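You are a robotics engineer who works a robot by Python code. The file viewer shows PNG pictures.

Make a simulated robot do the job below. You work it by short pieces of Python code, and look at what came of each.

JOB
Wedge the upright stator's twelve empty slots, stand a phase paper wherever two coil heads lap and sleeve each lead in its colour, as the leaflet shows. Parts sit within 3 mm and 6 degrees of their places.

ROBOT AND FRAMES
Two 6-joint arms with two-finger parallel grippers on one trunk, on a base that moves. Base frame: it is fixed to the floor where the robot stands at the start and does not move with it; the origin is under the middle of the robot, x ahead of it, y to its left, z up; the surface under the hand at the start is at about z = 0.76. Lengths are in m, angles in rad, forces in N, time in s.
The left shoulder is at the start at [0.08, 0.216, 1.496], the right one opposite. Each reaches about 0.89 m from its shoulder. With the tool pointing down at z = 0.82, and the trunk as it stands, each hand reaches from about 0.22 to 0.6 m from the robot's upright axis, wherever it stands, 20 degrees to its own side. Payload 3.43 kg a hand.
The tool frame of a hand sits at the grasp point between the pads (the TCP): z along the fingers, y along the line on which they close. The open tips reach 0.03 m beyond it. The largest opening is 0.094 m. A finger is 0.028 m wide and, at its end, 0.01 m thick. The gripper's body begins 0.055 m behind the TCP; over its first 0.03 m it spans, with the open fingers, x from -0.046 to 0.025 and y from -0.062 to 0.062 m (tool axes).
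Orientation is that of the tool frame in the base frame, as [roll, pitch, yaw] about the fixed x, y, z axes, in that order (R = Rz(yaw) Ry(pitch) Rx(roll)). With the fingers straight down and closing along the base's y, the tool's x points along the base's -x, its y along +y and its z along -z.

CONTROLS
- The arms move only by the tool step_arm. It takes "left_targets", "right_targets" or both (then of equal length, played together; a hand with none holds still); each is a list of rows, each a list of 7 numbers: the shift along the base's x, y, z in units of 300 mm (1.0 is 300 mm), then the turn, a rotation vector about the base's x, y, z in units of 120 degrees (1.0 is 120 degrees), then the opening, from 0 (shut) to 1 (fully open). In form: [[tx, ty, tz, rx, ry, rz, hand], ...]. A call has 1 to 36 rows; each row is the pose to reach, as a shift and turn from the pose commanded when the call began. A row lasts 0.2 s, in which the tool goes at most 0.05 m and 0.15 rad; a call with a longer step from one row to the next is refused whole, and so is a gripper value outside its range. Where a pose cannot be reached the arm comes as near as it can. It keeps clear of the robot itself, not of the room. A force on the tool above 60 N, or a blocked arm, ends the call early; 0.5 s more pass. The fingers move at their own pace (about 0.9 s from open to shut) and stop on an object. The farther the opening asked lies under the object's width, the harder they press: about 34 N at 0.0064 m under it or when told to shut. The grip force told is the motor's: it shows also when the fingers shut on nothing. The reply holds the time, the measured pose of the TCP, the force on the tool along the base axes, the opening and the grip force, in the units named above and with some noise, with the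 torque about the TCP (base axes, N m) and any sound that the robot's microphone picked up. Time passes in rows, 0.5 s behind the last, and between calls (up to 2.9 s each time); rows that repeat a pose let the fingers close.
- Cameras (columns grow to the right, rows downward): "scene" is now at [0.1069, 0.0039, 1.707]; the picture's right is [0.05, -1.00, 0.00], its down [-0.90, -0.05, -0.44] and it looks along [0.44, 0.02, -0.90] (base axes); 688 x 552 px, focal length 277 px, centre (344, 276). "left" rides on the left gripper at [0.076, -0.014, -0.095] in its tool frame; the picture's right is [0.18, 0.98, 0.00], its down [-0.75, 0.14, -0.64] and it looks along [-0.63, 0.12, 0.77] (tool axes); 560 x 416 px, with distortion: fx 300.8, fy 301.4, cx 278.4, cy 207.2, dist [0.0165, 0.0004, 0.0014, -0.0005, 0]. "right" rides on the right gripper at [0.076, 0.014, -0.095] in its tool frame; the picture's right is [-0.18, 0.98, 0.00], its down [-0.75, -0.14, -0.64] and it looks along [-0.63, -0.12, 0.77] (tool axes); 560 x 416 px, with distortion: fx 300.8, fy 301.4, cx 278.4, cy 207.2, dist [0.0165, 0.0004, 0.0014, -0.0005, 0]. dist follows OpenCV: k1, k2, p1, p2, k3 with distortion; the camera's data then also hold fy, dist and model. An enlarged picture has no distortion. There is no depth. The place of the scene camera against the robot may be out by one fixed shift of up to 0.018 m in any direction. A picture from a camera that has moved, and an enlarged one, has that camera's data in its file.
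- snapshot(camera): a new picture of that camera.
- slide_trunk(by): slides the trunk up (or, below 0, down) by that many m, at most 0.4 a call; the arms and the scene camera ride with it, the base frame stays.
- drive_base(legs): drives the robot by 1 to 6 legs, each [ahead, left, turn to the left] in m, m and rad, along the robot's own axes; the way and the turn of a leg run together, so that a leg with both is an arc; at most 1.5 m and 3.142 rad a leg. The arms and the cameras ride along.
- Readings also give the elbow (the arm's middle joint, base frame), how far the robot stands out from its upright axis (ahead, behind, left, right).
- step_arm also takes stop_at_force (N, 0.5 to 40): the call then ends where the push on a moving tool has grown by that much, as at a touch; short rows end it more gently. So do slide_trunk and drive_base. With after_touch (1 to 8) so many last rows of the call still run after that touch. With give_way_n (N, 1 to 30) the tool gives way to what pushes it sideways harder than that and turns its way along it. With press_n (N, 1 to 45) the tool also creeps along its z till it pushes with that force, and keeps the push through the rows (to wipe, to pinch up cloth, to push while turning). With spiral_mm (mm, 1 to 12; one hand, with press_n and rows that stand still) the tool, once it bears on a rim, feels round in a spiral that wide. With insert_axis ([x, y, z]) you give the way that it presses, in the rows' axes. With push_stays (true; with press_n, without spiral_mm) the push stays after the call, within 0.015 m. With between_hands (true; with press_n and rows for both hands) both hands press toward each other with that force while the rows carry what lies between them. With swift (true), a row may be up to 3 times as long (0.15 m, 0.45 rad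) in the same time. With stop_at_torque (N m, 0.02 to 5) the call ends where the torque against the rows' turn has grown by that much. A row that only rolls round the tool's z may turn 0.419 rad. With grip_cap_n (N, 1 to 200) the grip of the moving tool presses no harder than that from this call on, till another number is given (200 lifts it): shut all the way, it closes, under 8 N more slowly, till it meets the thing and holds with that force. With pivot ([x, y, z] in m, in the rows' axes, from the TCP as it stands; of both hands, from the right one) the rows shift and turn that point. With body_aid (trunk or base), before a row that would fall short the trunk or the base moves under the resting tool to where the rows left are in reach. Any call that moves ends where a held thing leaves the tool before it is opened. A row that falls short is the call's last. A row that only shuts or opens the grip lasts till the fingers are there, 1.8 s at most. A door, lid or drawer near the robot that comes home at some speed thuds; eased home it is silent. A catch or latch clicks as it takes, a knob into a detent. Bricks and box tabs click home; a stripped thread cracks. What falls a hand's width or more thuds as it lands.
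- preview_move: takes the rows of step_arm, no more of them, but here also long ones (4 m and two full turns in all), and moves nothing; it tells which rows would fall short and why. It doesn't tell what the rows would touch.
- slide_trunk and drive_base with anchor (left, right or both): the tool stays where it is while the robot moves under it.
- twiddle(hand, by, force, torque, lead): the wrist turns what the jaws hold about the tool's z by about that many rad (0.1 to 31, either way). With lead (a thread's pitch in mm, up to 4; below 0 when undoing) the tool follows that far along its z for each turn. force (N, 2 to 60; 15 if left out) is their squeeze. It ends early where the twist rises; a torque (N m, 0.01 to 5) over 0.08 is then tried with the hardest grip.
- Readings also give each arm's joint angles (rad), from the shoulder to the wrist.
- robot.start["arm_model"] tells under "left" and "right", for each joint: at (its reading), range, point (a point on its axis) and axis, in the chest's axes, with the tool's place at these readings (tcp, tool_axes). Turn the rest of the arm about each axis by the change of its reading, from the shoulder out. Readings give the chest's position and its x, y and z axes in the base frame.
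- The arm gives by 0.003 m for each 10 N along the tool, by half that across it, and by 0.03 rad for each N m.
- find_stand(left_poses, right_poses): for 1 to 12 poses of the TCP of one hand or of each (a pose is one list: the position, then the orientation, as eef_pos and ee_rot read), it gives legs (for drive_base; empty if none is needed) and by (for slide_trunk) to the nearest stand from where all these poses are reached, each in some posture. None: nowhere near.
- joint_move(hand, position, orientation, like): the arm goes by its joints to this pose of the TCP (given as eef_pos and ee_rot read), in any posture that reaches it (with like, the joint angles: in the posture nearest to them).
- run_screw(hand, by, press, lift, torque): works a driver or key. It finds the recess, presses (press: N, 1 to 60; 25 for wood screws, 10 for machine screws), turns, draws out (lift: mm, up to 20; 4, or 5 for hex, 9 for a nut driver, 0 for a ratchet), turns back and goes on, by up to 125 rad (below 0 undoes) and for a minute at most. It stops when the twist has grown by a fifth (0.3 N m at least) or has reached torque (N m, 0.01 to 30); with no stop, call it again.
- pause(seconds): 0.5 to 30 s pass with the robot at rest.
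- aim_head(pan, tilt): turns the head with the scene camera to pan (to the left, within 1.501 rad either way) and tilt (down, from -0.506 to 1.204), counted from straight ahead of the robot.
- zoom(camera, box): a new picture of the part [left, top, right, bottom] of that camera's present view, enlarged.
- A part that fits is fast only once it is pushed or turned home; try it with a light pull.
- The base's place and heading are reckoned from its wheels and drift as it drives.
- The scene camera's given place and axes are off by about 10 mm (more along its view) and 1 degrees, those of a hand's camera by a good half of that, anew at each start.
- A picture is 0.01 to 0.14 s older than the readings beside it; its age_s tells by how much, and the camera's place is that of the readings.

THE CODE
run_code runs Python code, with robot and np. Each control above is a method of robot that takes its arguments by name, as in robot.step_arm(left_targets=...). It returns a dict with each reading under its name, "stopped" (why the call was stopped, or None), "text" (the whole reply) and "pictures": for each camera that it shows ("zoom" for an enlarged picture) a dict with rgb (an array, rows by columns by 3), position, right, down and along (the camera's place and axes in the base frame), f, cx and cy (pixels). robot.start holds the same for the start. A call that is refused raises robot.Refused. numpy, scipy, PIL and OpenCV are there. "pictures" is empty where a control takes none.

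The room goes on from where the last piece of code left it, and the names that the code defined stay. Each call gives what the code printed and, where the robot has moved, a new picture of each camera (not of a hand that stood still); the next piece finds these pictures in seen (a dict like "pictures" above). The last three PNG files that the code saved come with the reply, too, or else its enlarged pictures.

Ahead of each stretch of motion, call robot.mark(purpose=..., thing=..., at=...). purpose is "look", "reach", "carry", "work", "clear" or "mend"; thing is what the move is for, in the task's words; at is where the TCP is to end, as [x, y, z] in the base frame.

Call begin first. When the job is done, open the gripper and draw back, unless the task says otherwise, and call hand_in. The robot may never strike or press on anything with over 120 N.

Request:
begin()

```text
The code runs in /workdir/runs/start0.
clock: 0.0
left_eef_pos: [0.4096, 0.3393, 0.9993]
left_ee_rot: [3.141, 0.0, -3.139]
left_force: [0.0, 0.8, -0.1]
left_moment: [-0.02, 0.01, -0.02]
left_finger_gap: 0.0941
left_grasp_force: 0.0
left_joint angles: [0.361, 0.007, 0.0, 1.906, 0.0, -1.913, -0.36]
left_elbow: [0.1176, 0.2303, 1.1319]
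right_eef_pos: [0.6252, -0.1767, 1.1166]
right_ee_rot: [3.14, 0.001, -3.141]
right_force: [0.1, 0.7, -0.8]
right_moment: [0.02, -0.02, -0.01]
right_finger_gap: 0.094
right_grasp_force: 0.1
right_joint angles: [-0.072, 0.627, 0.0, 1.374, 0.0, -1.998, 0.072]
right_elbow: [0.3208, -0.1961, 1.2227]
trunk travel left (down, up): [-0.827, 0.013]
robot x, y, heading: [0.0033, -0.0006, 0.001]
stands out: [0.671, 0.332, 0.402, 0.304]
chest position: [0.0013, -0.001, 1.4958]
chest axes: [[1.0, 0.0, -0.0002], [0.0, 1.0, 0.0], [0.0002, 0.0, 1.0]]
head pan, tilt: [0.051, 1.115]
at 0 s; pictures: scene, right, left
```

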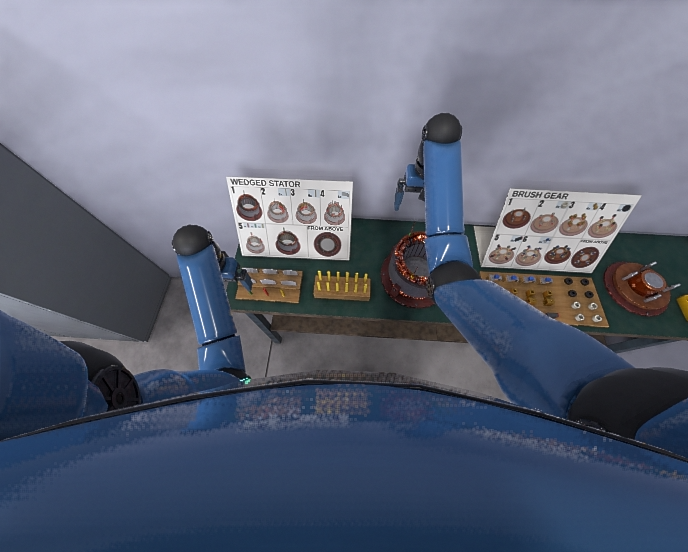

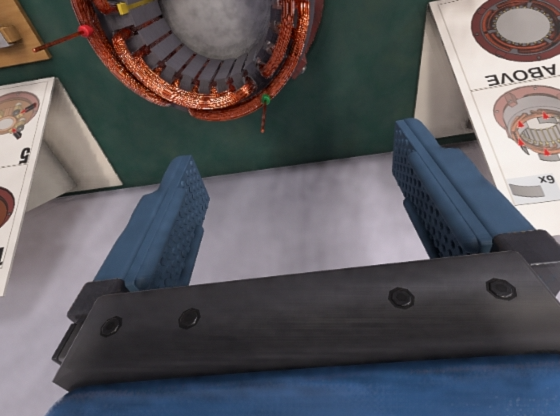

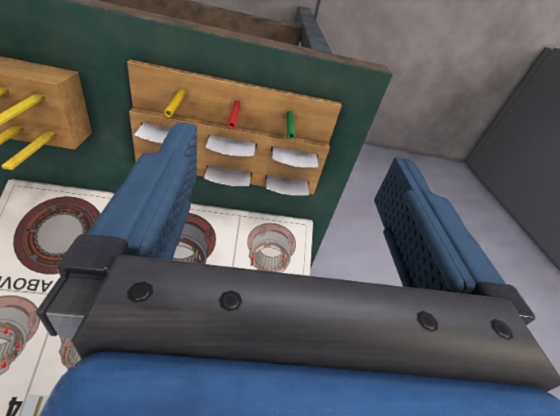

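```python
from PIL import Image
import cv2
def save(p,name):
    Image.fromarray(p['rgb'] if isinstance(p,dict) else p).save(name)
r=robot.zoom(camera='scene',box=[220,170,360,270]); save(r['pictures']['zoom'],'a.png'); print(r['text']); print({k:v for k,v in r['pictures']['zoom'].items() if k!='rgb'}, r['pictures']['zoom']['rgb'].shape)
r=robot.zoom(camera='scene',box=[225,245,385,325]); save(r['pictures']['zoom'],'b.png')
r=robot.zoom(camera='scene',box=[370,215,490,320]); save(r['pictures']['zoom'],'c.png')
print(robot.start.keys())
print(robot.start['arm_model'])
```

```text
4.91 times; it has an f, cx and cy of its own
{'position': array([0.1069, 0.0039, 1.707 ]), 'right': array([ 0.0504, -0.9987,  0.    ]), 'down': array([-0.8971, -0.0453, -0.4395]), 'along': array([ 0.439 ,  0.0221, -0.8982]), 'f': 1361.4, 'cx': 609.4, 'cy': 551.2, 'age_s': 0.053} (552, 688, 3)
dict_keys(['stopped', 'text', 'clock', 'left_eef_pos', 'left_ee_rot', 'left_force', 'left_moment', 'left_finger_gap', 'left_grasp_force', 'left_joint angles', 'left_elbow', 'right_eef_pos', 'right_ee_rot', 'right_force', 'right_moment', 'right_finger_gap', 'right_grasp_force', 'right_joint angles', 'right_elbow', 'trunk travel left (down, up)', 'robot x, y, heading', 'stands out', 'chest position', 'chest axes', 'head pan, tilt', 'pictures', 'arm_model'])
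{'left': {'at': [0.36146, 0.00681, 0.0, 1.90607, 0.0007, -1.91201, -0.36006], 'range': [[-1.8675, 1.8675], [-1.15192, 2.16421], [0.0, 0.0], [0.03491, 2.56563], [-2.86234, 2.86234], [-2.00713, 2.00713], [-3.00197, 3.00197]], 'point': [[0.0796, 0.2156, 0.1021], [0.0796, 0.2156, 0.0002], [0.0804, 0.2159, -0.1085], [0.1167, 0.2296, -0.3619], [0.2178, 0.2678, -0.3627], [0.4081, 0.3398, -0.2902], [0.4082, 0.3397, -0.3602]], 'axis': [[-0.0002, 0.0, 1.0], [0.3537, -0.9354, 0.0001], [0.0, 0.0, 0.0], [0.3537, -0.9354, 0.0001], [-0.8811, -0.3332, -0.3357], [0.3535, -0.9354, 0.0008], [-0.0012, 0.0004, 1.0]], 'slides': [False, False, False, False, False, False, False], 'tcp': [0.4083, 0.3397, -0.4952], 'tool_axes': [[-1.0, -0.0012, -0.0012], [-0.0012, 1.0, -0.0004], [0.0012, -0.0004, -1.0]]}, 'right': {'at': [-0.07226, 0.62605, 0.0, 1.37288, 0.0, -1.99875, 0.07226], 'range': [[-1.8675, 1.8675], [-1.15192, 2.16421], [0.0, 0.0], [0.03491, 2.56563], [-2.86234, 2.86234], [-2.00713, 2.00713], [-3.00197, 3.00197]], 'point': [[0.0796, -0.2157, 0.1021], [0.0796, -0.2157, 0.0002], [0.1432, -0.2111, -0.0879], [0.3214, -0.1982, -0.2718], [0.429, -0.1904, -0.2632], [0.6249, -0.1762, -0.1735], [0.6249, -0.1762, -0.2435]], 'axis': [[0.0002, 0.0, -1.0], [0.0722, -0.9974, 0.0], [0.0, 0.0, 0.0], [0.0722, -0.9974, 0.0], [0.9073, 0.0657, 0.4153], [0.0722, -0.9974, 0.0001], [0.0003, 0.0, -1.0]], 'slides': [False, False, False, False, False, False, False], 'tcp': [0.625, -0.1762, -0.3785], 'tool_axes': [[-1.0, 0.0, -0.0003], [0.0, 1.0, 0.0], [0.0003, 0.0, -1.0]]}}
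at 0 s; pictures: a.png, b.png, c.png
```

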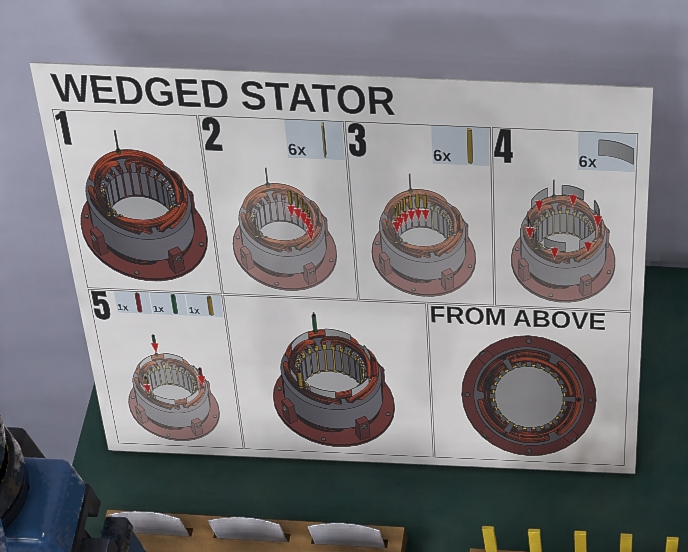

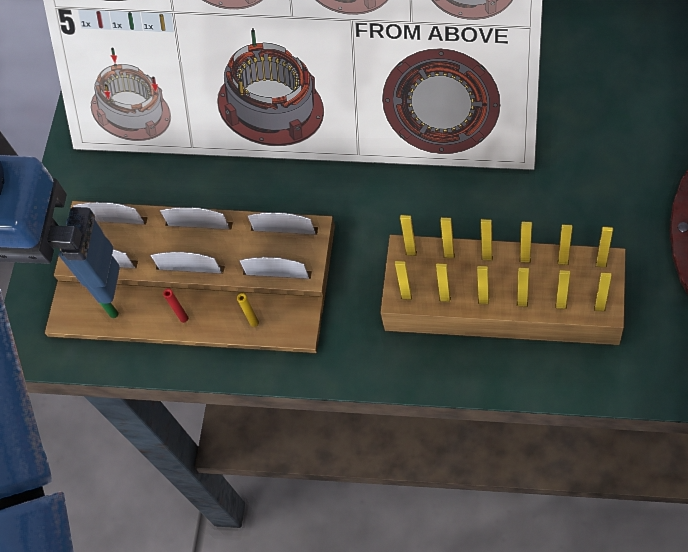

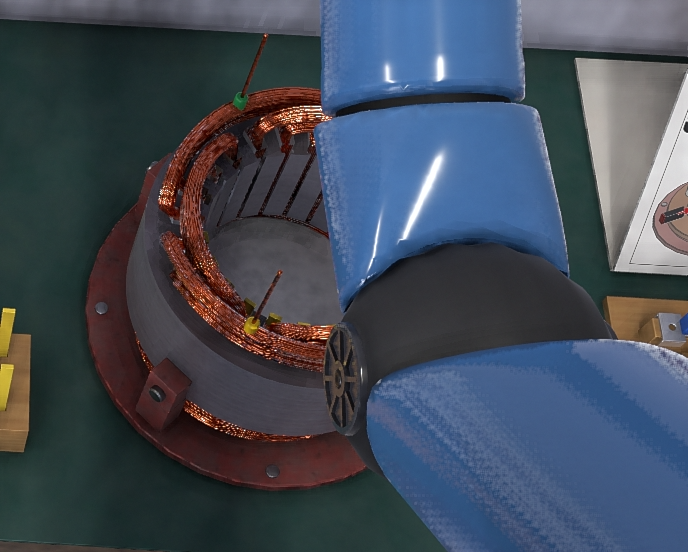

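```python
def zoom(cam,box,name=None):
    r=robot.zoom(camera=cam,box=[float(x) for x in box]); p=r['pictures']['zoom']
    if name: save(p,name)
    return p
zoom('scene',[228,188,294,230],'a.png')
zoom('scene',[290,190,356,232],'b.png')
zoom('scene',[236,222,306,266],'c.png')
```

```text
at 0 s; pictures: a.png, b.png, c.png
```

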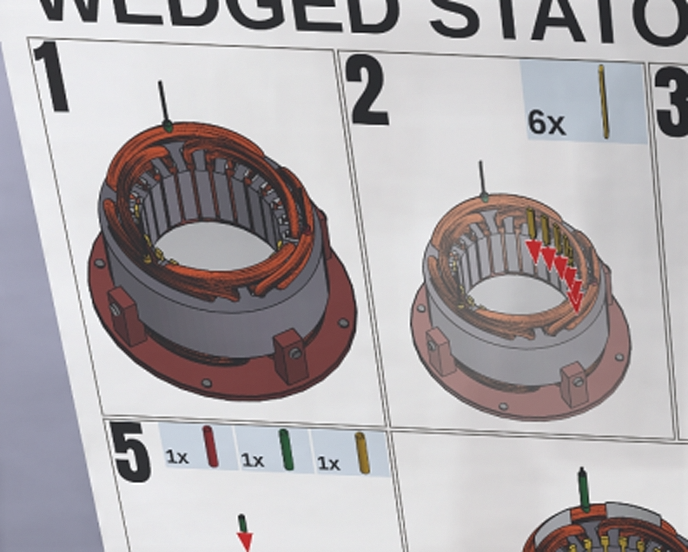

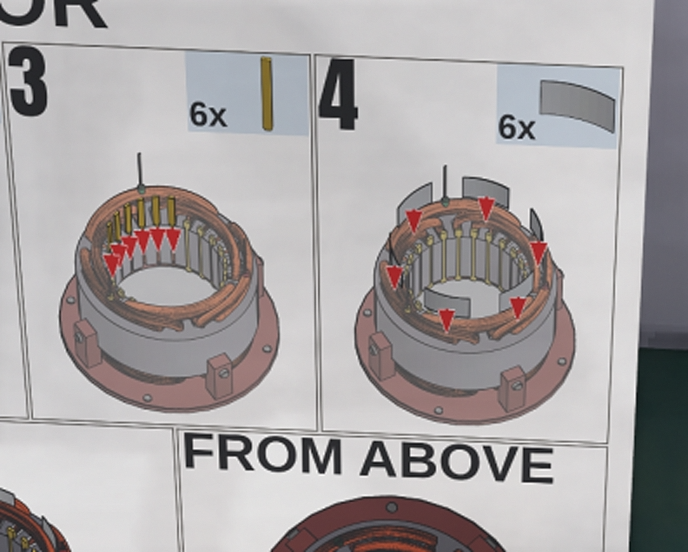

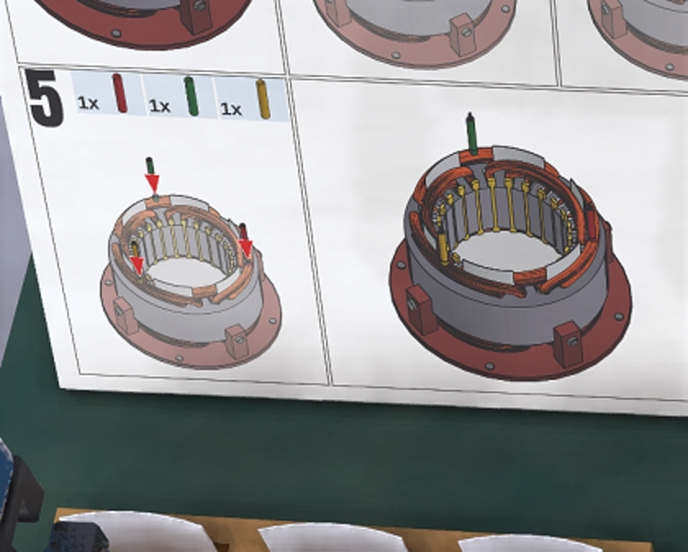

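```python
zoom('scene',[300,225,352,266],'a.png')
zoom('right',[20,0,340,150],'b.png')
zoom('left',[110,50,360,230],'c.png')
```

```text
at 0 s; pictures: a.png, b.png, c.png
```

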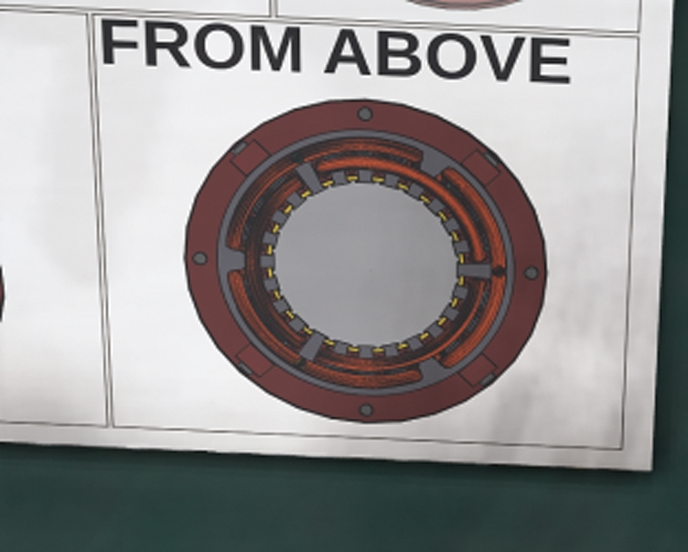

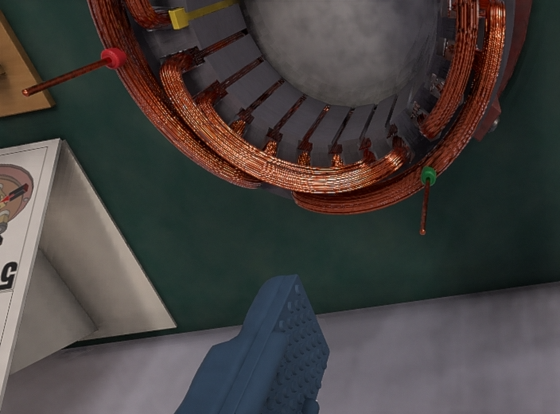

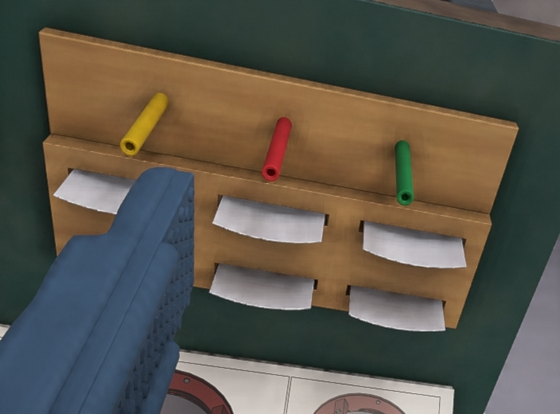

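```python
import time
from scipy.spatial.transform import Rotation as Rot
np.set_printoptions(precision=4,suppress=True,linewidth=150)
P0=robot.start['pictures']
for k,p in P0.items(): print(k,{a:b for a,b in p.items() if a!='rgb'})
def ray(p,u,v):
    if 'dist' in p and p.get('dist') is not None:
        K=np.array([[p['f'],0,p['cx']],[0,p.get('fy',p['f']),p['cy']],[0,0,1.]])
        x,y=cv2.undistortPoints(np.array([[[u,v]]],float),K,np.array(p['dist'],float))[0,0]
    else:
        x=(u-p['cx'])/p['f']; y=(v-p['cy'])/p['f']
    d=np.array(p['along'])+x*np.array(p['right'])+y*np.array(p['down'])
    return np.array(p['position']),d/np.linalg.norm(d)
def onz(p,u,v,z):
    o,d=ray(p,u,v); return o+d*(z-o[2])/d[2]
def tri(rays):
    A=np.zeros((3,3));b=np.zeros(3)
    for o,d in rays:
        M=np.eye(3)-np.outer(d,d);A+=M;b+=M@o
    x=np.linalg.solve(A,b)
    return x,[np.linalg.norm(np.cross(x-o,d)) for o,d in rays]
zb=zoom('scene',[225,245,385,325]); zc=zoom('scene',[370,215,490,320]); zr=zoom('right',[20,0,340,150]); zl=zoom('left',[110,50,360,230])
print('green collar',tri([ray(zc,240,101),ray(zr,429,175)]))
print('green tip',tri([ray(zc,266,35),ray(zr,423,234)]))
print('yellow sl top',tri([ray(zb,241,297),ray(zl,129,147)]))
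print('red sl top',tri([ray(zb,169,293),ray(zl,270,173)]))
print('yellow sl bot',tri([ray(zb,255,325),ray(zl,160,98)]))
print('red sl bot',tri([ray(zb,184,320),ray(zl,284,122)]))
print('tray corner',tri([ray(zb,317,349),ray(zl,41,29)]))
for n,(u,v) in dict(w0=(406,216),w5=(607,228),w6=(400,262),w11=(605,274)).items(): print(n,onz(zb,u,v,0.83))
for n,(u,v) in dict(a=(101,308),b=(273,471)).items(): print(n,onz(zc,u,v,0.77))
print(onz(zc,251,325,0.87))
```

```text
scene {'position': array([0.1069, 0.0039, 1.707 ]), 'right': array([ 0.0504, -0.9987,  0.    ]), 'down': array([-0.8971, -0.0453, -0.4395]), 'along': array([ 0.439 ,  0.0221, -0.8982]), 'f': 277.0, 'cx': 344.0, 'cy': 276.0, 'age_s': 0.053}
right {'position': array([ 0.5495, -0.1624,  1.2116]), 'right': array([ 0.1845,  0.9828, -0.0001]), 'down': array([ 0.7535, -0.1414,  0.6421]), 'along': array([ 0.6311, -0.1186, -0.7666]), 'f': 300.8, 'cx': 278.4, 'cy': 207.2, 'fy': 301.4, 'dist': array([ 0.0165,  0.0004,  0.0014, -0.0005,  0.    ]), 'model': 'radial', 'age_s': 0.025}
left {'position': array([0.332 , 0.3253, 1.0957]), 'right': array([-0.1853,  0.9827, -0.0012]), 'down': array([0.7529, 0.1427, 0.6424]), 'along': array([ 0.6315,  0.1181, -0.7664]), 'f': 300.8, 'cx': 278.4, 'cy': 207.2, 'fy': 301.4, 'dist': array([ 0.0165,  0.0004,  0.0014, -0.0005,  0.    ]), 'model': 'radial', 'age_s': 0.035}
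green collar (array([ 0.6452, -0.1903,  0.9424]), [np.float64(0.0014983181919412136), np.float64(0.0014983181919410564)])
green tip (array([ 0.6433, -0.1902,  1.0126]), [np.float64(0.0013517578675867998), np.float64(0.0013517578675865999)])
yellow sl top (array([0.4727, 0.2421, 0.8148]), [np.float64(0.004774163491970092), np.float64(0.004774163491970255)])
red sl top (array([0.4758, 0.3029, 0.8092]), [np.float64(0.004593252619994301), np.float64(0.004593252619994465)])
yellow sl bot (array([0.4706, 0.2416, 0.7595]), [np.float64(0.004598196259754044), np.float64(0.0045981962597538865)])
red sl bot (array([0.4718, 0.3029, 0.7593]), [np.float64(0.005024979136561711), np.float64(0.005024979136561813)])
tray corner (array([0.4507, 0.1868, 0.758 ]), [np.float64(0.006030892699914654), np.float64(0.006030892699914672)])
w0 [0.5507 0.1138 0.83  ]
w5 [ 0.548  -0.0524  0.83  ]
w6 [0.5087 0.1149 0.83  ]
w11 [ 0.5064 -0.0514  0.83  ]
a [ 0.5826 -0.1228  0.77  ]
b [ 0.464  -0.2383  0.77  ]
[ 0.5245 -0.2048  0.87  ]
at 0 s; pictures: 012_zoom.png, 013_zoom.png, 014_zoom.png
```

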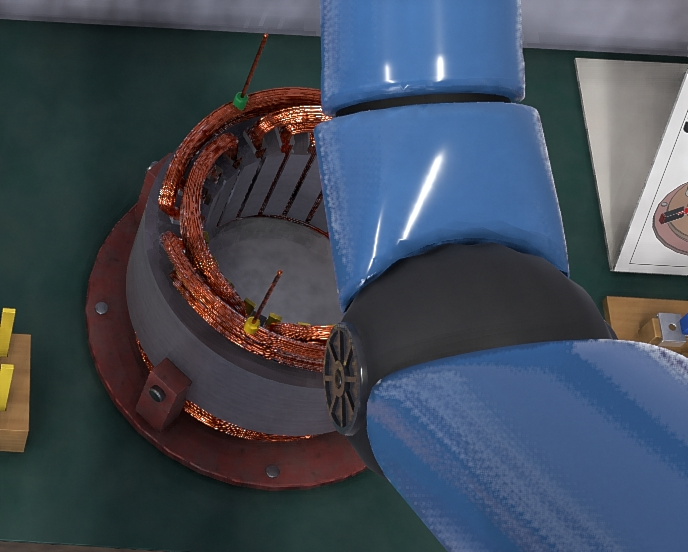

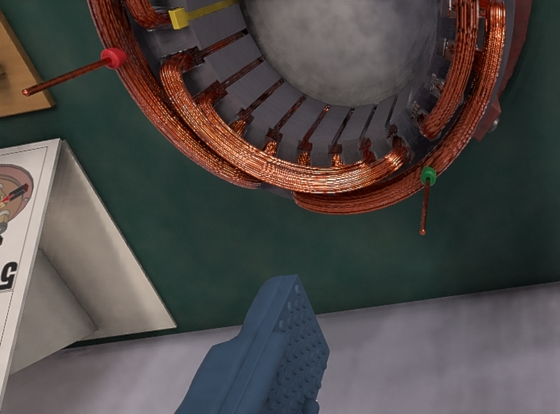

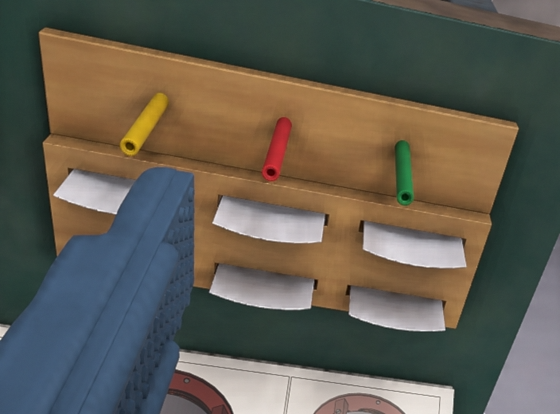

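```python
AM=robot.start['arm_model']
def fk(q,side='right'):
    m=AM[side]; T=np.eye(4)
    for i in range(7):
        a=np.array(m['axis'][i]); 
        if np.linalg.norm(a)<0.1: continue
        a=a/np.linalg.norm(a); p=np.array(m['point'][i]); R=Rot.from_rotvec(a*(q[i]-m['at'][i])).as_matrix()
        Ti=np.eye(4);Ti[:3,:3]=R;Ti[:3,3]=p-R@p; T=T@Ti
    T0=np.eye(4);T0[:3,:3]=np.array(m['tool_axes']).T;T0[:3,3]=m['tcp']
    return T@T0
from scipy.optimize import least_squares
def Rdown(yaw): # yaw=0: default (tool x = -base x), camera on robot side
    return Rot.from_euler('z',yaw).as_matrix()@np.diag([-1.,1,-1])
def ik(pos,R,chest,side='right',q0=None):
    m=AM[side]; q0=np.array(m['at'] if q0 is None else q0); idx=[0,1,3,4,5,6]
    lo=np.array([m['range'][i][0] for i in idx]);hi=np.array([m['range'][i][1] for i in idx])
    def f(x):
        q=np.zeros(7);q[idx]=x;T=fk(q,side)
        return np.r_[T[:3,3]+chest-pos,0.2*Rot.from_matrix(T[:3,:3]@R.T).as_rotvec()]
    s=least_squares(f,np.clip(q0[idx],lo+1e-3,hi-1e-3),bounds=(lo,hi)); q=np.zeros(7);q[idx]=s.x
    return q,np.linalg.norm(s.fun)
for chest in [(0.04,0.15,1.38),(0.04,0.18,1.40),(0.0,0.15,1.33)]:
    print(chest)
    for pos in [(0.56,0.37,0.83),(0.47,0.37,0.83),(0.55,0.115,0.83),(0.5,-0.05,0.83),(0.66,-0.3,0.88),(0.68,-0.2,0.9),(0.68,-0.2,1.02),(0.5,-0.2,1.02),(0.58,-0.34,0.9)]:
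        q,e=ik(np.array(pos),Rdown(0),np.array(chest)); print(pos,q,round(e,4))
poses=[[0.56,0.37,0.83,3.1416,0,3.1416],[0.47,0.37,0.83,3.1416,0,3.1416],[0.66,-0.3,0.88,3.1416,0,3.1416],[0.68,-0.2,1.02,3.1416,0,3.1416],[0.5,-0.05,0.83,3.1416,0,3.1416],[0.5,-0.2,1.02,3.1416,0,3.1416]]
r=robot.find_stand(right_poses=poses); print(r['text'])
print('table edge',onz(P0['scene'],400,319,0.755),onz(P0['scene'],240,308,0.755),onz(P0['scene'],660,335,0.755))
print('cabinet',onz(P0['scene'],148,340,0.0),onz(P0['scene'],170,280,0.0),onz(P0['scene'],275,340,0.0))
```

```text
(0.04, 0.15, 1.38)
(0.56, 0.37, 0.83) [-0.7801  0.9513  0.      0.2176  0.0001 -1.1077  0.7802] 0.0188
(0.47, 0.37, 0.83) [-0.8936  0.652   0.      0.7831  0.0001 -1.4351  0.8937] 0.0
(0.55, 0.115, 0.83) [-0.3975  0.314   0.      1.3353  0.0001 -1.6494  0.3976] 0.0
(0.5, -0.05, 0.83) [-0.0412  0.0669  0.      1.6633  0.     -1.7303  0.0412] 0.0
(0.66, -0.3, 0.88) [ 0.4093  0.749   0.      0.7647 -0.0001 -1.5138 -0.4092] 0.0
(0.68, -0.2, 0.9) [ 0.2353  0.6806  0.      0.9533 -0.     -1.634  -0.2353] 0.0
(0.68, -0.2, 1.02) [ 0.2353  0.7303  0.      1.2419 -0.     -1.9722 -0.2353] 0.0
(0.5, -0.2, 1.02) [ 0.3396  0.1529  0.      2.0729 -0.     -2.0071 -0.3396] 0.0526
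(0.58, -0.34, 0.9) [ 0.5375  0.5347  0.      1.2074 -0.0001 -1.7422 -0.5375] 0.0
(0.04, 0.18, 1.4)
(0.56, 0.37, 0.83) [-0.7445  0.9145  0.      0.2176  0.0001 -1.09    0.7445] 0.013
(0.47, 0.37, 0.83) [-0.8586  0.5685  0.      0.8662  0.0001 -1.4347  0.8586] 0.0
(0.55, 0.115, 0.83) [-0.3368  0.2848  0.      1.3148  0.0001 -1.5997  0.3369] 0.0
(0.5, -0.05, 0.83) [ 0.0377  0.066   0.      1.6018 -0.     -1.6679 -0.0377] 0.0
(0.66, -0.3, 0.88) [ 0.455   0.8727  0.      0.4606 -0.0001 -1.3334 -0.455 ] 0.0
(0.68, -0.2, 0.9) [ 0.2853  0.7238  0.      0.8115 -0.0001 -1.5354 -0.2853] 0.0
(0.68, -0.2, 1.02) [ 0.2853  0.7386  0.      1.1616 -0.0001 -1.9004 -0.2853] 0.0
(0.5, -0.2, 1.02) [ 0.4079  0.1887  0.      1.9831 -0.0001 -2.0071 -0.408 ] 0.0401
(0.58, -0.34, 0.9) [ 0.5842  0.5898  0.      1.0511 -0.0001 -1.641  -0.5842] 0.0
(0.0, 0.15, 1.33)
(0.56, 0.37, 0.83) [-0.7367  1.0326  0.      0.2176  0.0001 -1.1803  0.7368] 0.021
(0.47, 0.37, 0.83) [-0.8403  0.729   0.      0.802   0.0001 -1.5311  0.8403] 0.0
(0.55, 0.115, 0.83) [-0.3668  0.4296  0.      1.3161  0.0001 -1.7457  0.3668] 0.0
(0.5, -0.05, 0.83) [-0.0373  0.1915  0.      1.6633  0.     -1.8549  0.0373] 0.0
(0.66, -0.3, 0.88) [ 0.3838  0.9203  0.      0.5927 -0.0001 -1.5131 -0.3838] 0.0
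(0.68, -0.2, 0.9) [ 0.2202  0.8447  0.      0.8035 -0.     -1.6483 -0.2201] 0.0
(0.68, -0.2, 1.02) [ 0.2202  0.9059  0.      1.0635 -0.     -1.9695 -0.2202] 0.0
(0.5, -0.2, 1.02) [ 0.3094  0.2799  0.      2.027  -0.     -2.0071 -0.3094] 0.0725
(0.58, -0.34, 0.9) [ 0.5016  0.6656  0.      1.1369 -0.0001 -1.8026 -0.5016] 0.0
legs: None
by: None
table edge [ 0.4122 -0.1801  0.755 ] [0.4244 0.397  0.755 ] [ 0.4001 -1.0777  0.755 ]
cabinet [0.4417 1.2303 0.    ] [0.8512 1.2282 0.    ] [ 0.4811  0.4485 -0.    ]
at 0 s; pictures: scene
```

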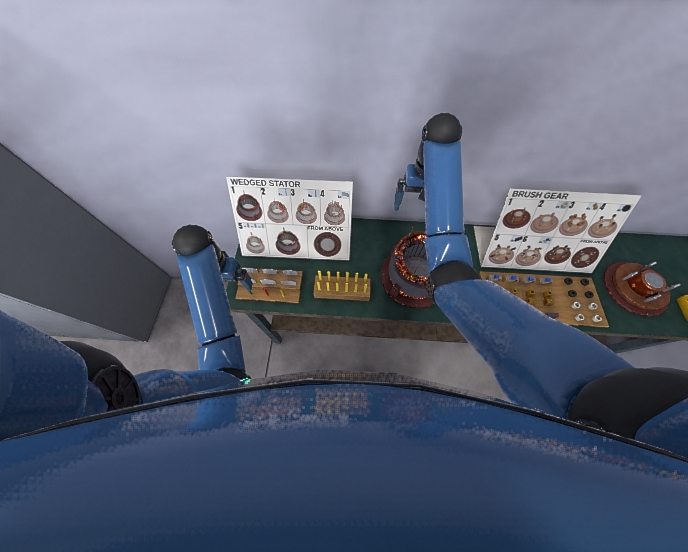

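```python
for n,(u,v) in dict(pa=(268,238),pb=(414,264),pc=(260,307),pd=(396,328)).items(): print(n,onz(zl,u,v,0.795))
print(tri([ray(zb,222,266),ray(zl,216,198)]), tri([ray(zb,163,209),ray(zl,311,309)]),tri([ray(zb,226,214),ray(zl,209,291)]))
D=[3.1416,0,3.1416]
for poses in [[[0.55,0.365,0.82]+D,[0.66,-0.3,0.88]+D,[0.5,-0.22,0.95]+D],[[0.55,0.365,0.82]+D,[0.66,-0.3,0.88]+D],[[0.75,-0.2,0.9]+D],[[0.8,-0.2,0.9]+D],[[0.85,-0.2,0.9]+D],[[0.9,-0.2,0.9]+D],[[0.95,-0.2,0.9]+D]]:
    r=robot.find_stand(right_poses=poses); print(poses[0],r['text'].replace('\n',' | '))
```

```text
pa [0.5128 0.3032 0.795 ]
pb [0.514  0.3791 0.795 ]
pc [0.5565 0.3025 0.795 ]
pd [0.5568 0.3784 0.795 ]
(array([0.5166, 0.2735, 0.7706]), [np.float64(0.00716493538877388), np.float64(0.007164935388773718)]) (array([0.5704, 0.3322, 0.7764]), [np.float64(0.0037332431977970333), np.float64(0.0037332431977971352)]) (array([0.564 , 0.2742, 0.7836]), [np.float64(0.004126309484734234), np.float64(0.004126309484734161)])
[0.55, 0.365, 0.82, 3.1416, 0, 3.1416] legs: None | by: None
[0.55, 0.365, 0.82, 3.1416, 0, 3.1416] legs: [[0.075, 0.15, 0.0], [0.0, 0.0, 0.524]] | by: -0.2
[0.75, -0.2, 0.9, 3.1416, 0, 3.1416] legs: [[0.075, 0.0, 0.0], [0.0, 0.0, 0.262]] | by: -0.2
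[0.8, -0.2, 0.9, 3.1416, 0, 3.1416] legs: [[0.075, 0.0, 0.0], [0.0, 0.0, 1.047]] | by: -0.2
[0.85, -0.2, 0.9, 3.1416, 0, 3.1416] legs: [[0.075, -0.075, 0.0], [0.0, 0.0, 1.047]] | by: -0.2
[0.9, -0.2, 0.9, 3.1416, 0, 3.1416] legs: [[0.075, 0.0, 0.0], [0.0, 0.0, 1.047]] | by: -0.3
[0.95, -0.2, 0.9, 3.1416, 0, 3.1416] legs: None | by: None
at 0 s; pictures: scene
```

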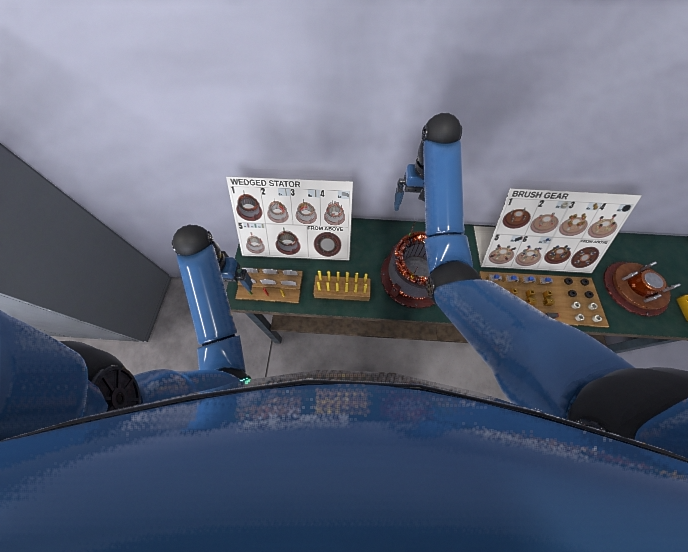

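```python
S0={}
S0['ra']=zoom('right',[100,0,200,75],'a.png')
S0['rb']=zoom('right',[190,30,300,112],'b.png')
S0['lf']=zoom('left',[0,185,120,280],'c.png')
print('leaflet bottom',onz(P0['scene'],241,261,0.755),onz(P0['scene'],349,266,0.755),'back edge',onz(P0['scene'],370,219,0.755))
a=onz(P0['scene'],241,261,0.755);b=onz(P0['scene'],349,266,0.755);W=np.linalg.norm(a-b)
for z in [0.9,0.95,1.0]:
    c=onz(P0['scene'],226,177,z);d=onz(P0['scene'],353,182,z);print(z,c,d,np.linalg.norm(c-d),W)
```

```text
leaflet bottom [0.6173 0.4349 0.755 ] [0.6165 0.0101 0.755 ] back edge [ 0.8474 -0.0695  0.755 ]
0.9 [0.9107 0.5088 0.9   ] [0.9096 0.0093 0.9   ] 0.49953834293442945 0.42488823494582034
0.95 [0.8609 0.4776 0.95  ] [0.8599 0.009  0.95  ] 0.4685880118975999 0.42488823494582034
1.0 [0.8111 0.4463 1.    ] [0.8101 0.0086 1.    ] 0.4376376808607703 0.42488823494582034
at 0 s; pictures: a.png, b.png, c.png
```

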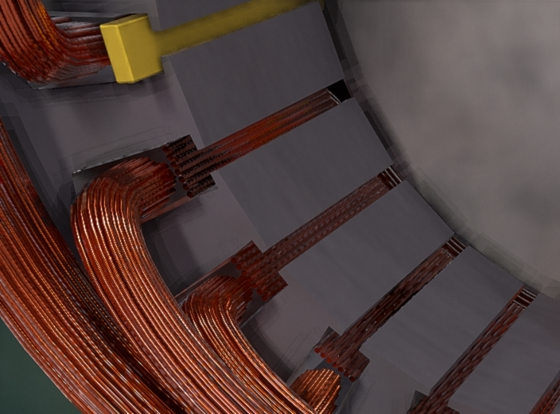

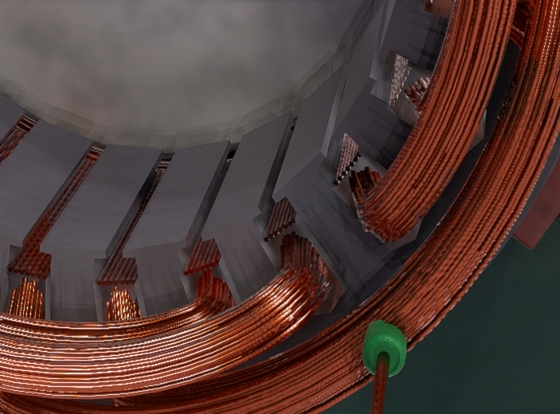

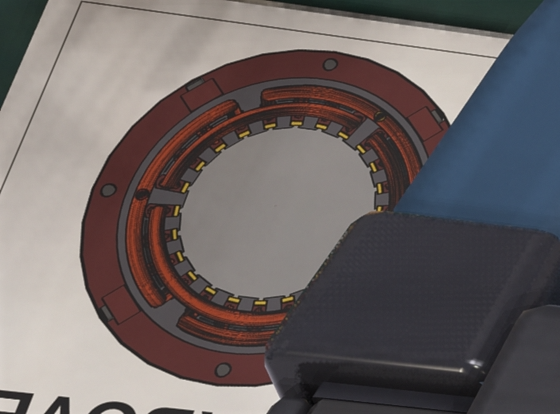

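```python
robot.mark(purpose='reach',thing='stand for wedges, papers and stator',at=[0.68,0.27,1.117])
r=robot.drive_base(legs=[[0.075,0.148,0.46]]); print(r['text'])
last=r
```

```text
clock: 2.3
left_eef_pos: [0.2513, 0.6479, 0.9972]
left_ee_rot: [-3.139, -0.001, -2.673]
left_force: [-0.8, 1.1, -0.2]
left_moment: [-0.01, -0.01, -0.01]
left_finger_gap: 0.0941
left_grasp_force: 0.1
left_joint angles: [0.361, 0.007, 0.0, 1.904, 0.0, -1.911, -0.36]
left_elbow: [0.0424, 0.4165, 1.1353]
right_eef_pos: [0.6783, 0.2864, 1.1158]
right_ee_rot: [-3.141, -0.001, -2.671]
right_force: [1.3, 0.6, -0.2]
right_moment: [0.0, 0.02, 0.03]
right_finger_gap: 0.094
right_grasp_force: 0.0
right_joint angles: [-0.072, 0.627, 0.0, 1.372, 0.0, -1.998, 0.072]
right_elbow: [0.4181, 0.1261, 1.2221]
trunk travel left (down, up): [-0.827, 0.013]
robot x, y, heading: [0.0423, 0.1612, 0.471]
stands out: [0.672, 0.403, 0.404, 0.336]
chest position: [0.0409, 0.1624, 1.4962]
chest axes: [[0.8922, 0.4517, -0.001], [-0.4517, 0.8922, -0.0019], [0.0, 0.0022, 1.0]]
head pan, tilt: [0.051, 1.115]
at 2 s; pictures: scene, right, left
```

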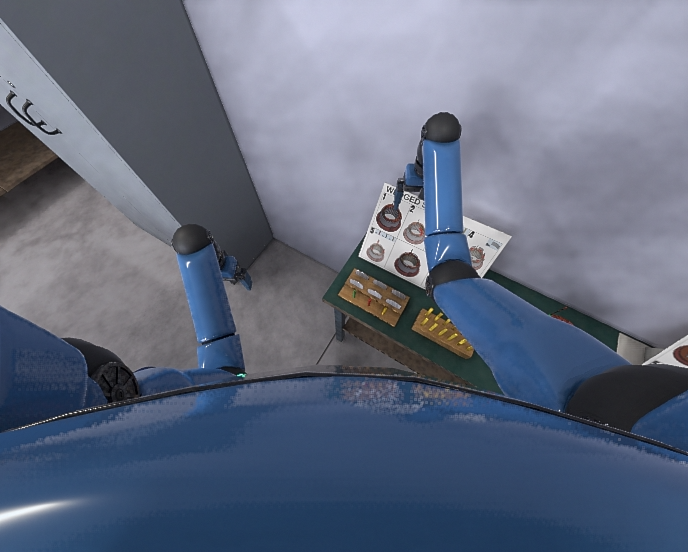

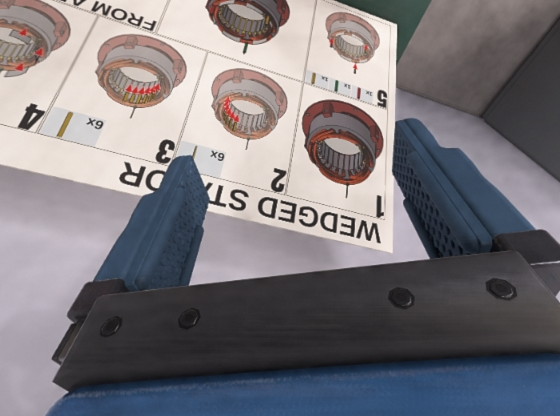

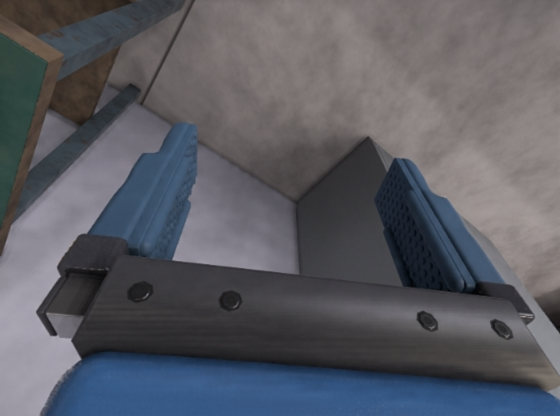

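```python
def rot180(p): return np.ascontiguousarray(p['rgb'][::-1,::-1])
save(rot180(zoom('right',[195,0,305,70])),'a.png')
save(rot180(zoom('right',[195,55,305,145])),'b.png')
save(rot180(zoom('right',[80,25,200,120])),'c.png')
```

```text
at 2 s; pictures: a.png, b.png, c.png
```

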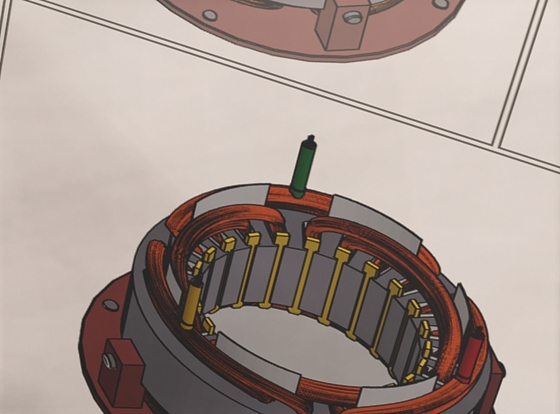

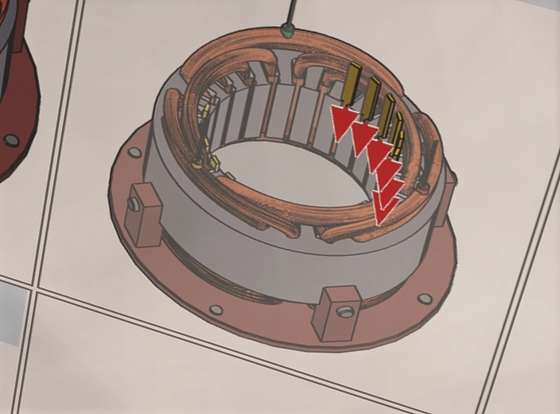

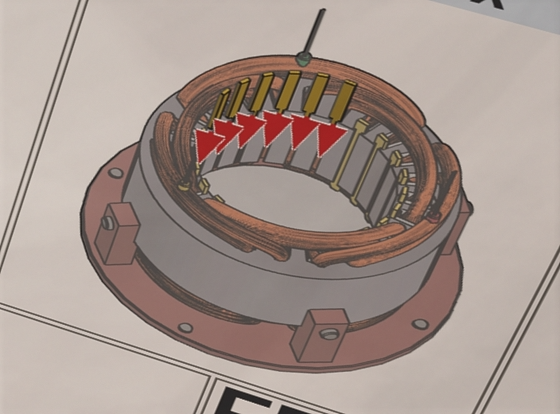

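```python
save(rot180(zoom('right',[290,90,400,195])),'a.png')
save(rot180(zoom('right',[0,10,100,90])),'b.png')
save(rot180(zoom('right',[300,0,400,110])),'c.png')
```

```text
at 2 s; pictures: a.png, b.png, c.png
```

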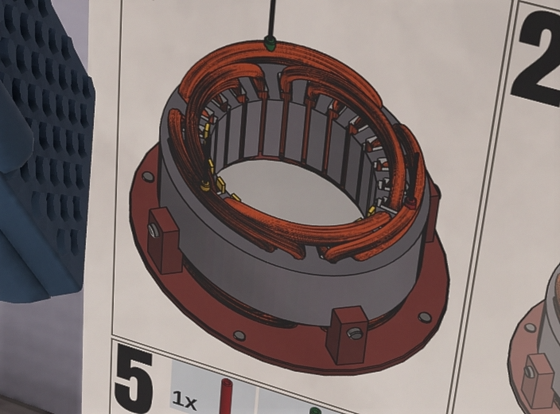

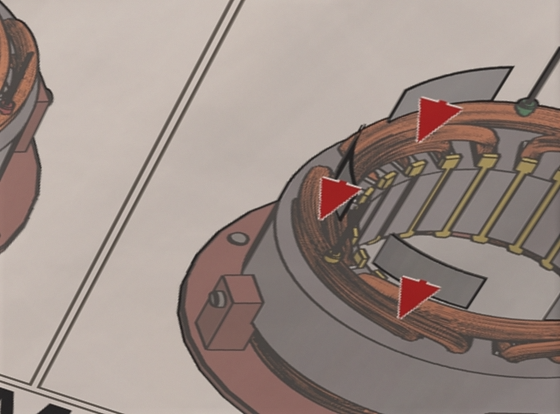

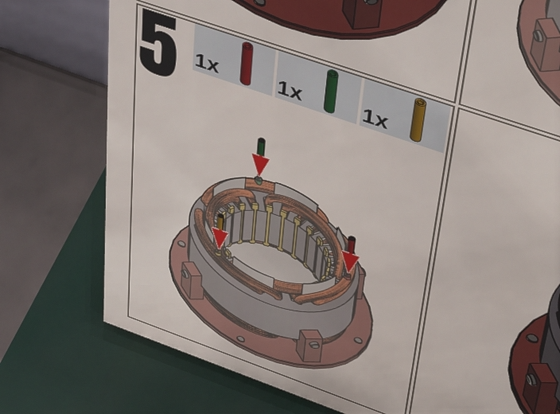

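```python
ps=[robot.snapshot(camera='right') for i in range(6)]
print(ps[0].keys()); print(ps[0]['text'])
for r in ps:
    p=r['pictures']['right']; print(p['position'],p['right'],p['along'])
```

```text
dict_keys(['stopped', 'text', 'taken', 'pictures'])
taken
[0.6039 0.2661 1.2104] [-0.2797  0.9601 -0.0024] [ 0.616   0.1775 -0.7674]
[0.6039 0.2661 1.2104] [-0.2797  0.9601 -0.0024] [ 0.616   0.1775 -0.7674]
[0.6039 0.2661 1.2104] [-0.2797  0.9601 -0.0024] [ 0.616   0.1775 -0.7674]
[0.6039 0.2661 1.2104] [-0.2797  0.9601 -0.0024] [ 0.616   0.1775 -0.7674]
[0.6039 0.2661 1.2104] [-0.2797  0.9601 -0.0024] [ 0.616   0.1775 -0.7674]
[0.6039 0.2661 1.2104] [-0.2797  0.9601 -0.0024] [ 0.616   0.1775 -0.7674]
at 2 s; pictures: none, as the robot has not moved
```

```python
def fitcirc(P):
    P=np.array(P)[:,:2];A=np.c_[2*P,np.ones(len(P))];s=np.linalg.lstsq(A,(P**2).sum(1),rcond=None)[0]
    return s[:2],np.sqrt(s[2]+s[0]**2+s[1]**2)
rim=[(130,215),(105,245),(90,278),(86,310),(92,355),(112,400),(150,443),(200,474),(260,488),(320,484),(360,472)]
print('plate',fitcirc([onz(zc,u,v,0.762) for u,v in rim]))
top=[(172,150),(155,185),(148,220),(150,260),(163,298),(190,335),(230,365),(280,380),(320,382)]
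for z in [0.82,0.84,0.86,0.88,0.9]:
    print(z,'core top',fitcirc([onz(zc,u,v,z) for u,v in top]),'green',onz(zc,240,101,z+0.02),'yel',onz(zc,251,325,z+0.02))
for z in [0.92,0.94,0.96,0.98]: print(z,onz(zc,266,35,z),onz(zc,280,272,z))
for z in [0.86,0.88,0.9,0.92]: print(z,onz(zr,429,175,z),onz(zr,114,58,z),np.linalg.norm(onz(zr,429,175,z)-onz(zr,114,58,z)),np.linalg.norm(onz(zc,240,101,z)-onz(zc,251,325,z)))
for z in [0.92,0.94,0.96,0.98]: print(z,onz(zr,423,234,z),onz(zr,27,92,z))
```

```text
plate (array([ 0.5795, -0.2383]), np.float64(0.12582537182761802))
0.82 core top (array([ 0.6166, -0.2559]), np.float64(0.10929084248780084)) green [ 0.718  -0.2147  0.84  ] yel [ 0.5395 -0.2123  0.84  ]
0.84 core top (array([ 0.6051, -0.2501]), np.float64(0.10682656193564584)) green [ 0.7039 -0.2097  0.86  ] yel [ 0.5295 -0.2073  0.86  ]
0.86 core top (array([ 0.5936, -0.2442]), np.float64(0.10436228138350004)) green [ 0.6898 -0.2046  0.88  ] yel [ 0.5195 -0.2023  0.88  ]
0.88 core top (array([ 0.5822, -0.2383]), np.float64(0.10189800083135002)) green [ 0.6757 -0.1996  0.9   ] yel [ 0.5095 -0.1973  0.9   ]
0.9 core top (array([ 0.5707, -0.2325]), np.float64(0.09943372027920008)) green [ 0.6616 -0.1945  0.92  ] yel [ 0.4996 -0.1923  0.92  ]
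0.92 [ 0.7155 -0.2147  0.92  ] [ 0.5366 -0.2121  0.92  ]
0.94 [ 0.7    -0.2092  0.94  ] [ 0.5257 -0.2066  0.94  ]
0.96 [ 0.6846 -0.2036  0.96  ] [ 0.5148 -0.2011  0.96  ]
0.98 [ 0.6691 -0.198   0.98  ] [ 0.5039 -0.1957  0.98  ]
0.86 [ 0.6738 -0.2006  0.86  ] [ 0.5735 -0.3659  0.86  ] 0.19337503847757595 0.17444815538998032
0.88 [ 0.6667 -0.1984  0.88  ] [ 0.5721 -0.3544  0.88  ] 0.18237532070296977 0.17032895455432545
0.9 [ 0.6596 -0.1963  0.9   ] [ 0.5708 -0.3428  0.9   ] 0.17137560292836362 0.1662097537186707
0.92 [ 0.6526 -0.1941  0.92  ] [ 0.5694 -0.3312  0.92  ] 0.16037588515375745 0.16209055288301588
0.92 [ 0.6861 -0.205   0.92  ] [ 0.5749 -0.3826  0.92  ]
0.94 [ 0.6768 -0.202   0.94  ] [ 0.5732 -0.3675  0.94  ]
0.96 [ 0.6674 -0.1991  0.96  ] [ 0.5714 -0.3524  0.96  ]
0.98 [ 0.658  -0.1962  0.98  ] [ 0.5697 -0.3373  0.98  ]
at 2 s; pictures: none, as the robot has not moved
```

```python
from scipy.spatial.transform import Slerp
from scipy.interpolate import PchipInterpolator
def Rof(r): return Rot.from_euler('xyz',r['right_ee_rot']).as_matrix()
def yawof(R): return np.arctan2(-R[1,0],-R[0,0])
CMD=dict(p=np.array(last['right_eef_pos']),R=Rof(last),g=1.0)
LOG=[]
def mkrows(wps,v=0.045,w=0.14,ease=True,cmd=None):
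    """wps: list of (pos,R,g). Smooth path through them."""
    c=cmd or CMD
    P=[c['p']]+[np.array(x[0],float) for x in wps]; Rs=[c['R']]+[x[1] for x in wps]; G=[c['g']]+[x[2] for x in wps]
    RV=[np.zeros(3)]
    for i in range(1,len(Rs)):
        rv=Rot.from_matrix(Rs[i]@c['R'].T).as_rotvec(); n=np.linalg.norm(rv)
        if n>1e-6:
            alt=rv*(1-2*np.pi/n)
            if np.linalg.norm(alt-RV[-1])<np.linalg.norm(rv-RV[-1]): rv=alt
        RV.append(rv)
    s=[0]
    for i in range(1,len(P)): s.append(s[-1]+max(np.linalg.norm(P[i]-P[i-1])/v,np.linalg.norm(RV[i]-RV[i-1])/w,1e-3))
    Y=np.c_[np.array(P),np.array(RV),G]; f=PchipInterpolator(s,Y)
    ss=np.linspace(0,s[-1],600); Yd=f(ss)
    d=np.maximum(np.linalg.norm(np.diff(Yd[:,:3],axis=0),axis=1)/v,np.linalg.norm(np.diff(Yd[:,3:6],axis=0),axis=1)/w)+1e-9
    L=np.r_[0,np.cumsum(d)]; T=L[-1]
    if ease and T>2:
        n=int(np.ceil(T+1.0)); st=np.ones(n); st[0]=0.55; st[-1]=0.45; tt=np.cumsum(st)/st.sum()*T
    else:
        n=max(1,int(np.ceil(T-1e-6))); tt=np.arange(1,n+1)/n*T
    Yr=f(np.interp(tt,L,ss))
    return [list((y[:3]-c['p'])/0.3)+list(y[3:6]/(2*np.pi/3))+[float(np.clip(y[6],0,1))] for y in Yr]
def show(r):
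    R=Rof(r); tilt=R[:,2]
    print('t',r['clock'],'pos',np.array(r['right_eef_pos']),'yaw %.1f'%np.degrees(yawof(R)),'z',tilt[:2],'F',r['right_force'],'M',r['right_moment'],'gap',r['right_finger_gap'],'grip',r['right_grasp_force'],'stop:',r['stopped'])
    ex=[l for l in r['text'].split('\n') if not l.startswith(('clock','left_','right_','trunk travel','robot x','stands out','chest','head pan'))]
    if ex: print('   ',' | '.join(ex))
def send(rows,quiet=False,**kw):
    global last
    rows=[[float(x) for x in row] for row in rows]
    r=robot.step_arm(right_targets=rows,**kw); last=r
    e=np.array(rows[-1])
    if r['stopped'] or kw.get('press_n') or kw.get('give_way_n'):
        CMD['p']=np.array(r['right_eef_pos']); CMD['R']=Rot.from_rotvec(e[3:6]*2*np.pi/3).as_matrix()@CMD['R']; CMD['g']=e[6]
    else:
        CMD['p']=CMD['p']+e[:3]*0.3; CMD['R']=Rot.from_rotvec(e[3:6]*2*np.pi/3).as_matrix()@CMD['R']; CMD['g']=e[6]
    LOG.append((dict(CMD),{k:v for k,v in r.items() if k!='pictures'}))
    if not quiet: show(r)
    return r
def go(wps,hold=0,v=0.045,w=0.14,ease=True,quiet=False,**kw):
    rows=mkrows(wps,v,w,ease); rows+= [rows[-1]]*hold
    assert len(rows)<=36,len(rows)
    return send(rows,quiet,**kw)
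def prev(wps,**kw):
    rows=mkrows(wps,**kw); r=robot.preview_move(right_targets=[[float(x) for x in row] for row in rows]); print(len(rows),r['text']); return r
D2R=np.pi/180
wp=[((0.52,0.09,1.025),Rdown(5*D2R),1.0)]
prev(wp)
prev(wp+[((0.51,-0.08,1.03),Rdown(-20*D2R),1.0),((0.50,-0.235,1.035),Rdown(0),1.0)])
```

```text
7 right hand would fall short: row 1, 2, 3, 4, 5, 6, 7 (row 1: joint 5 at its end (1 is at the shoulder); short by 0.01 m and 0.017 rad; another posture of the arm reaches the last pose; with body_aid the robot looks for a place from which the rows are in reach)
15 right hand would fall short: row 2, 3, 4, 5, 6, 7, 8, 9, 10, 11, 12, 13, 14, 15 (row 2: joint 5 at its end (1 is at the shoulder); short by 0.045 m and 0.035 rad; another posture of the arm reaches the last pose; with body_aid the robot looks for a place from which the rows are in reach)
at 2 s; pictures: scene
```

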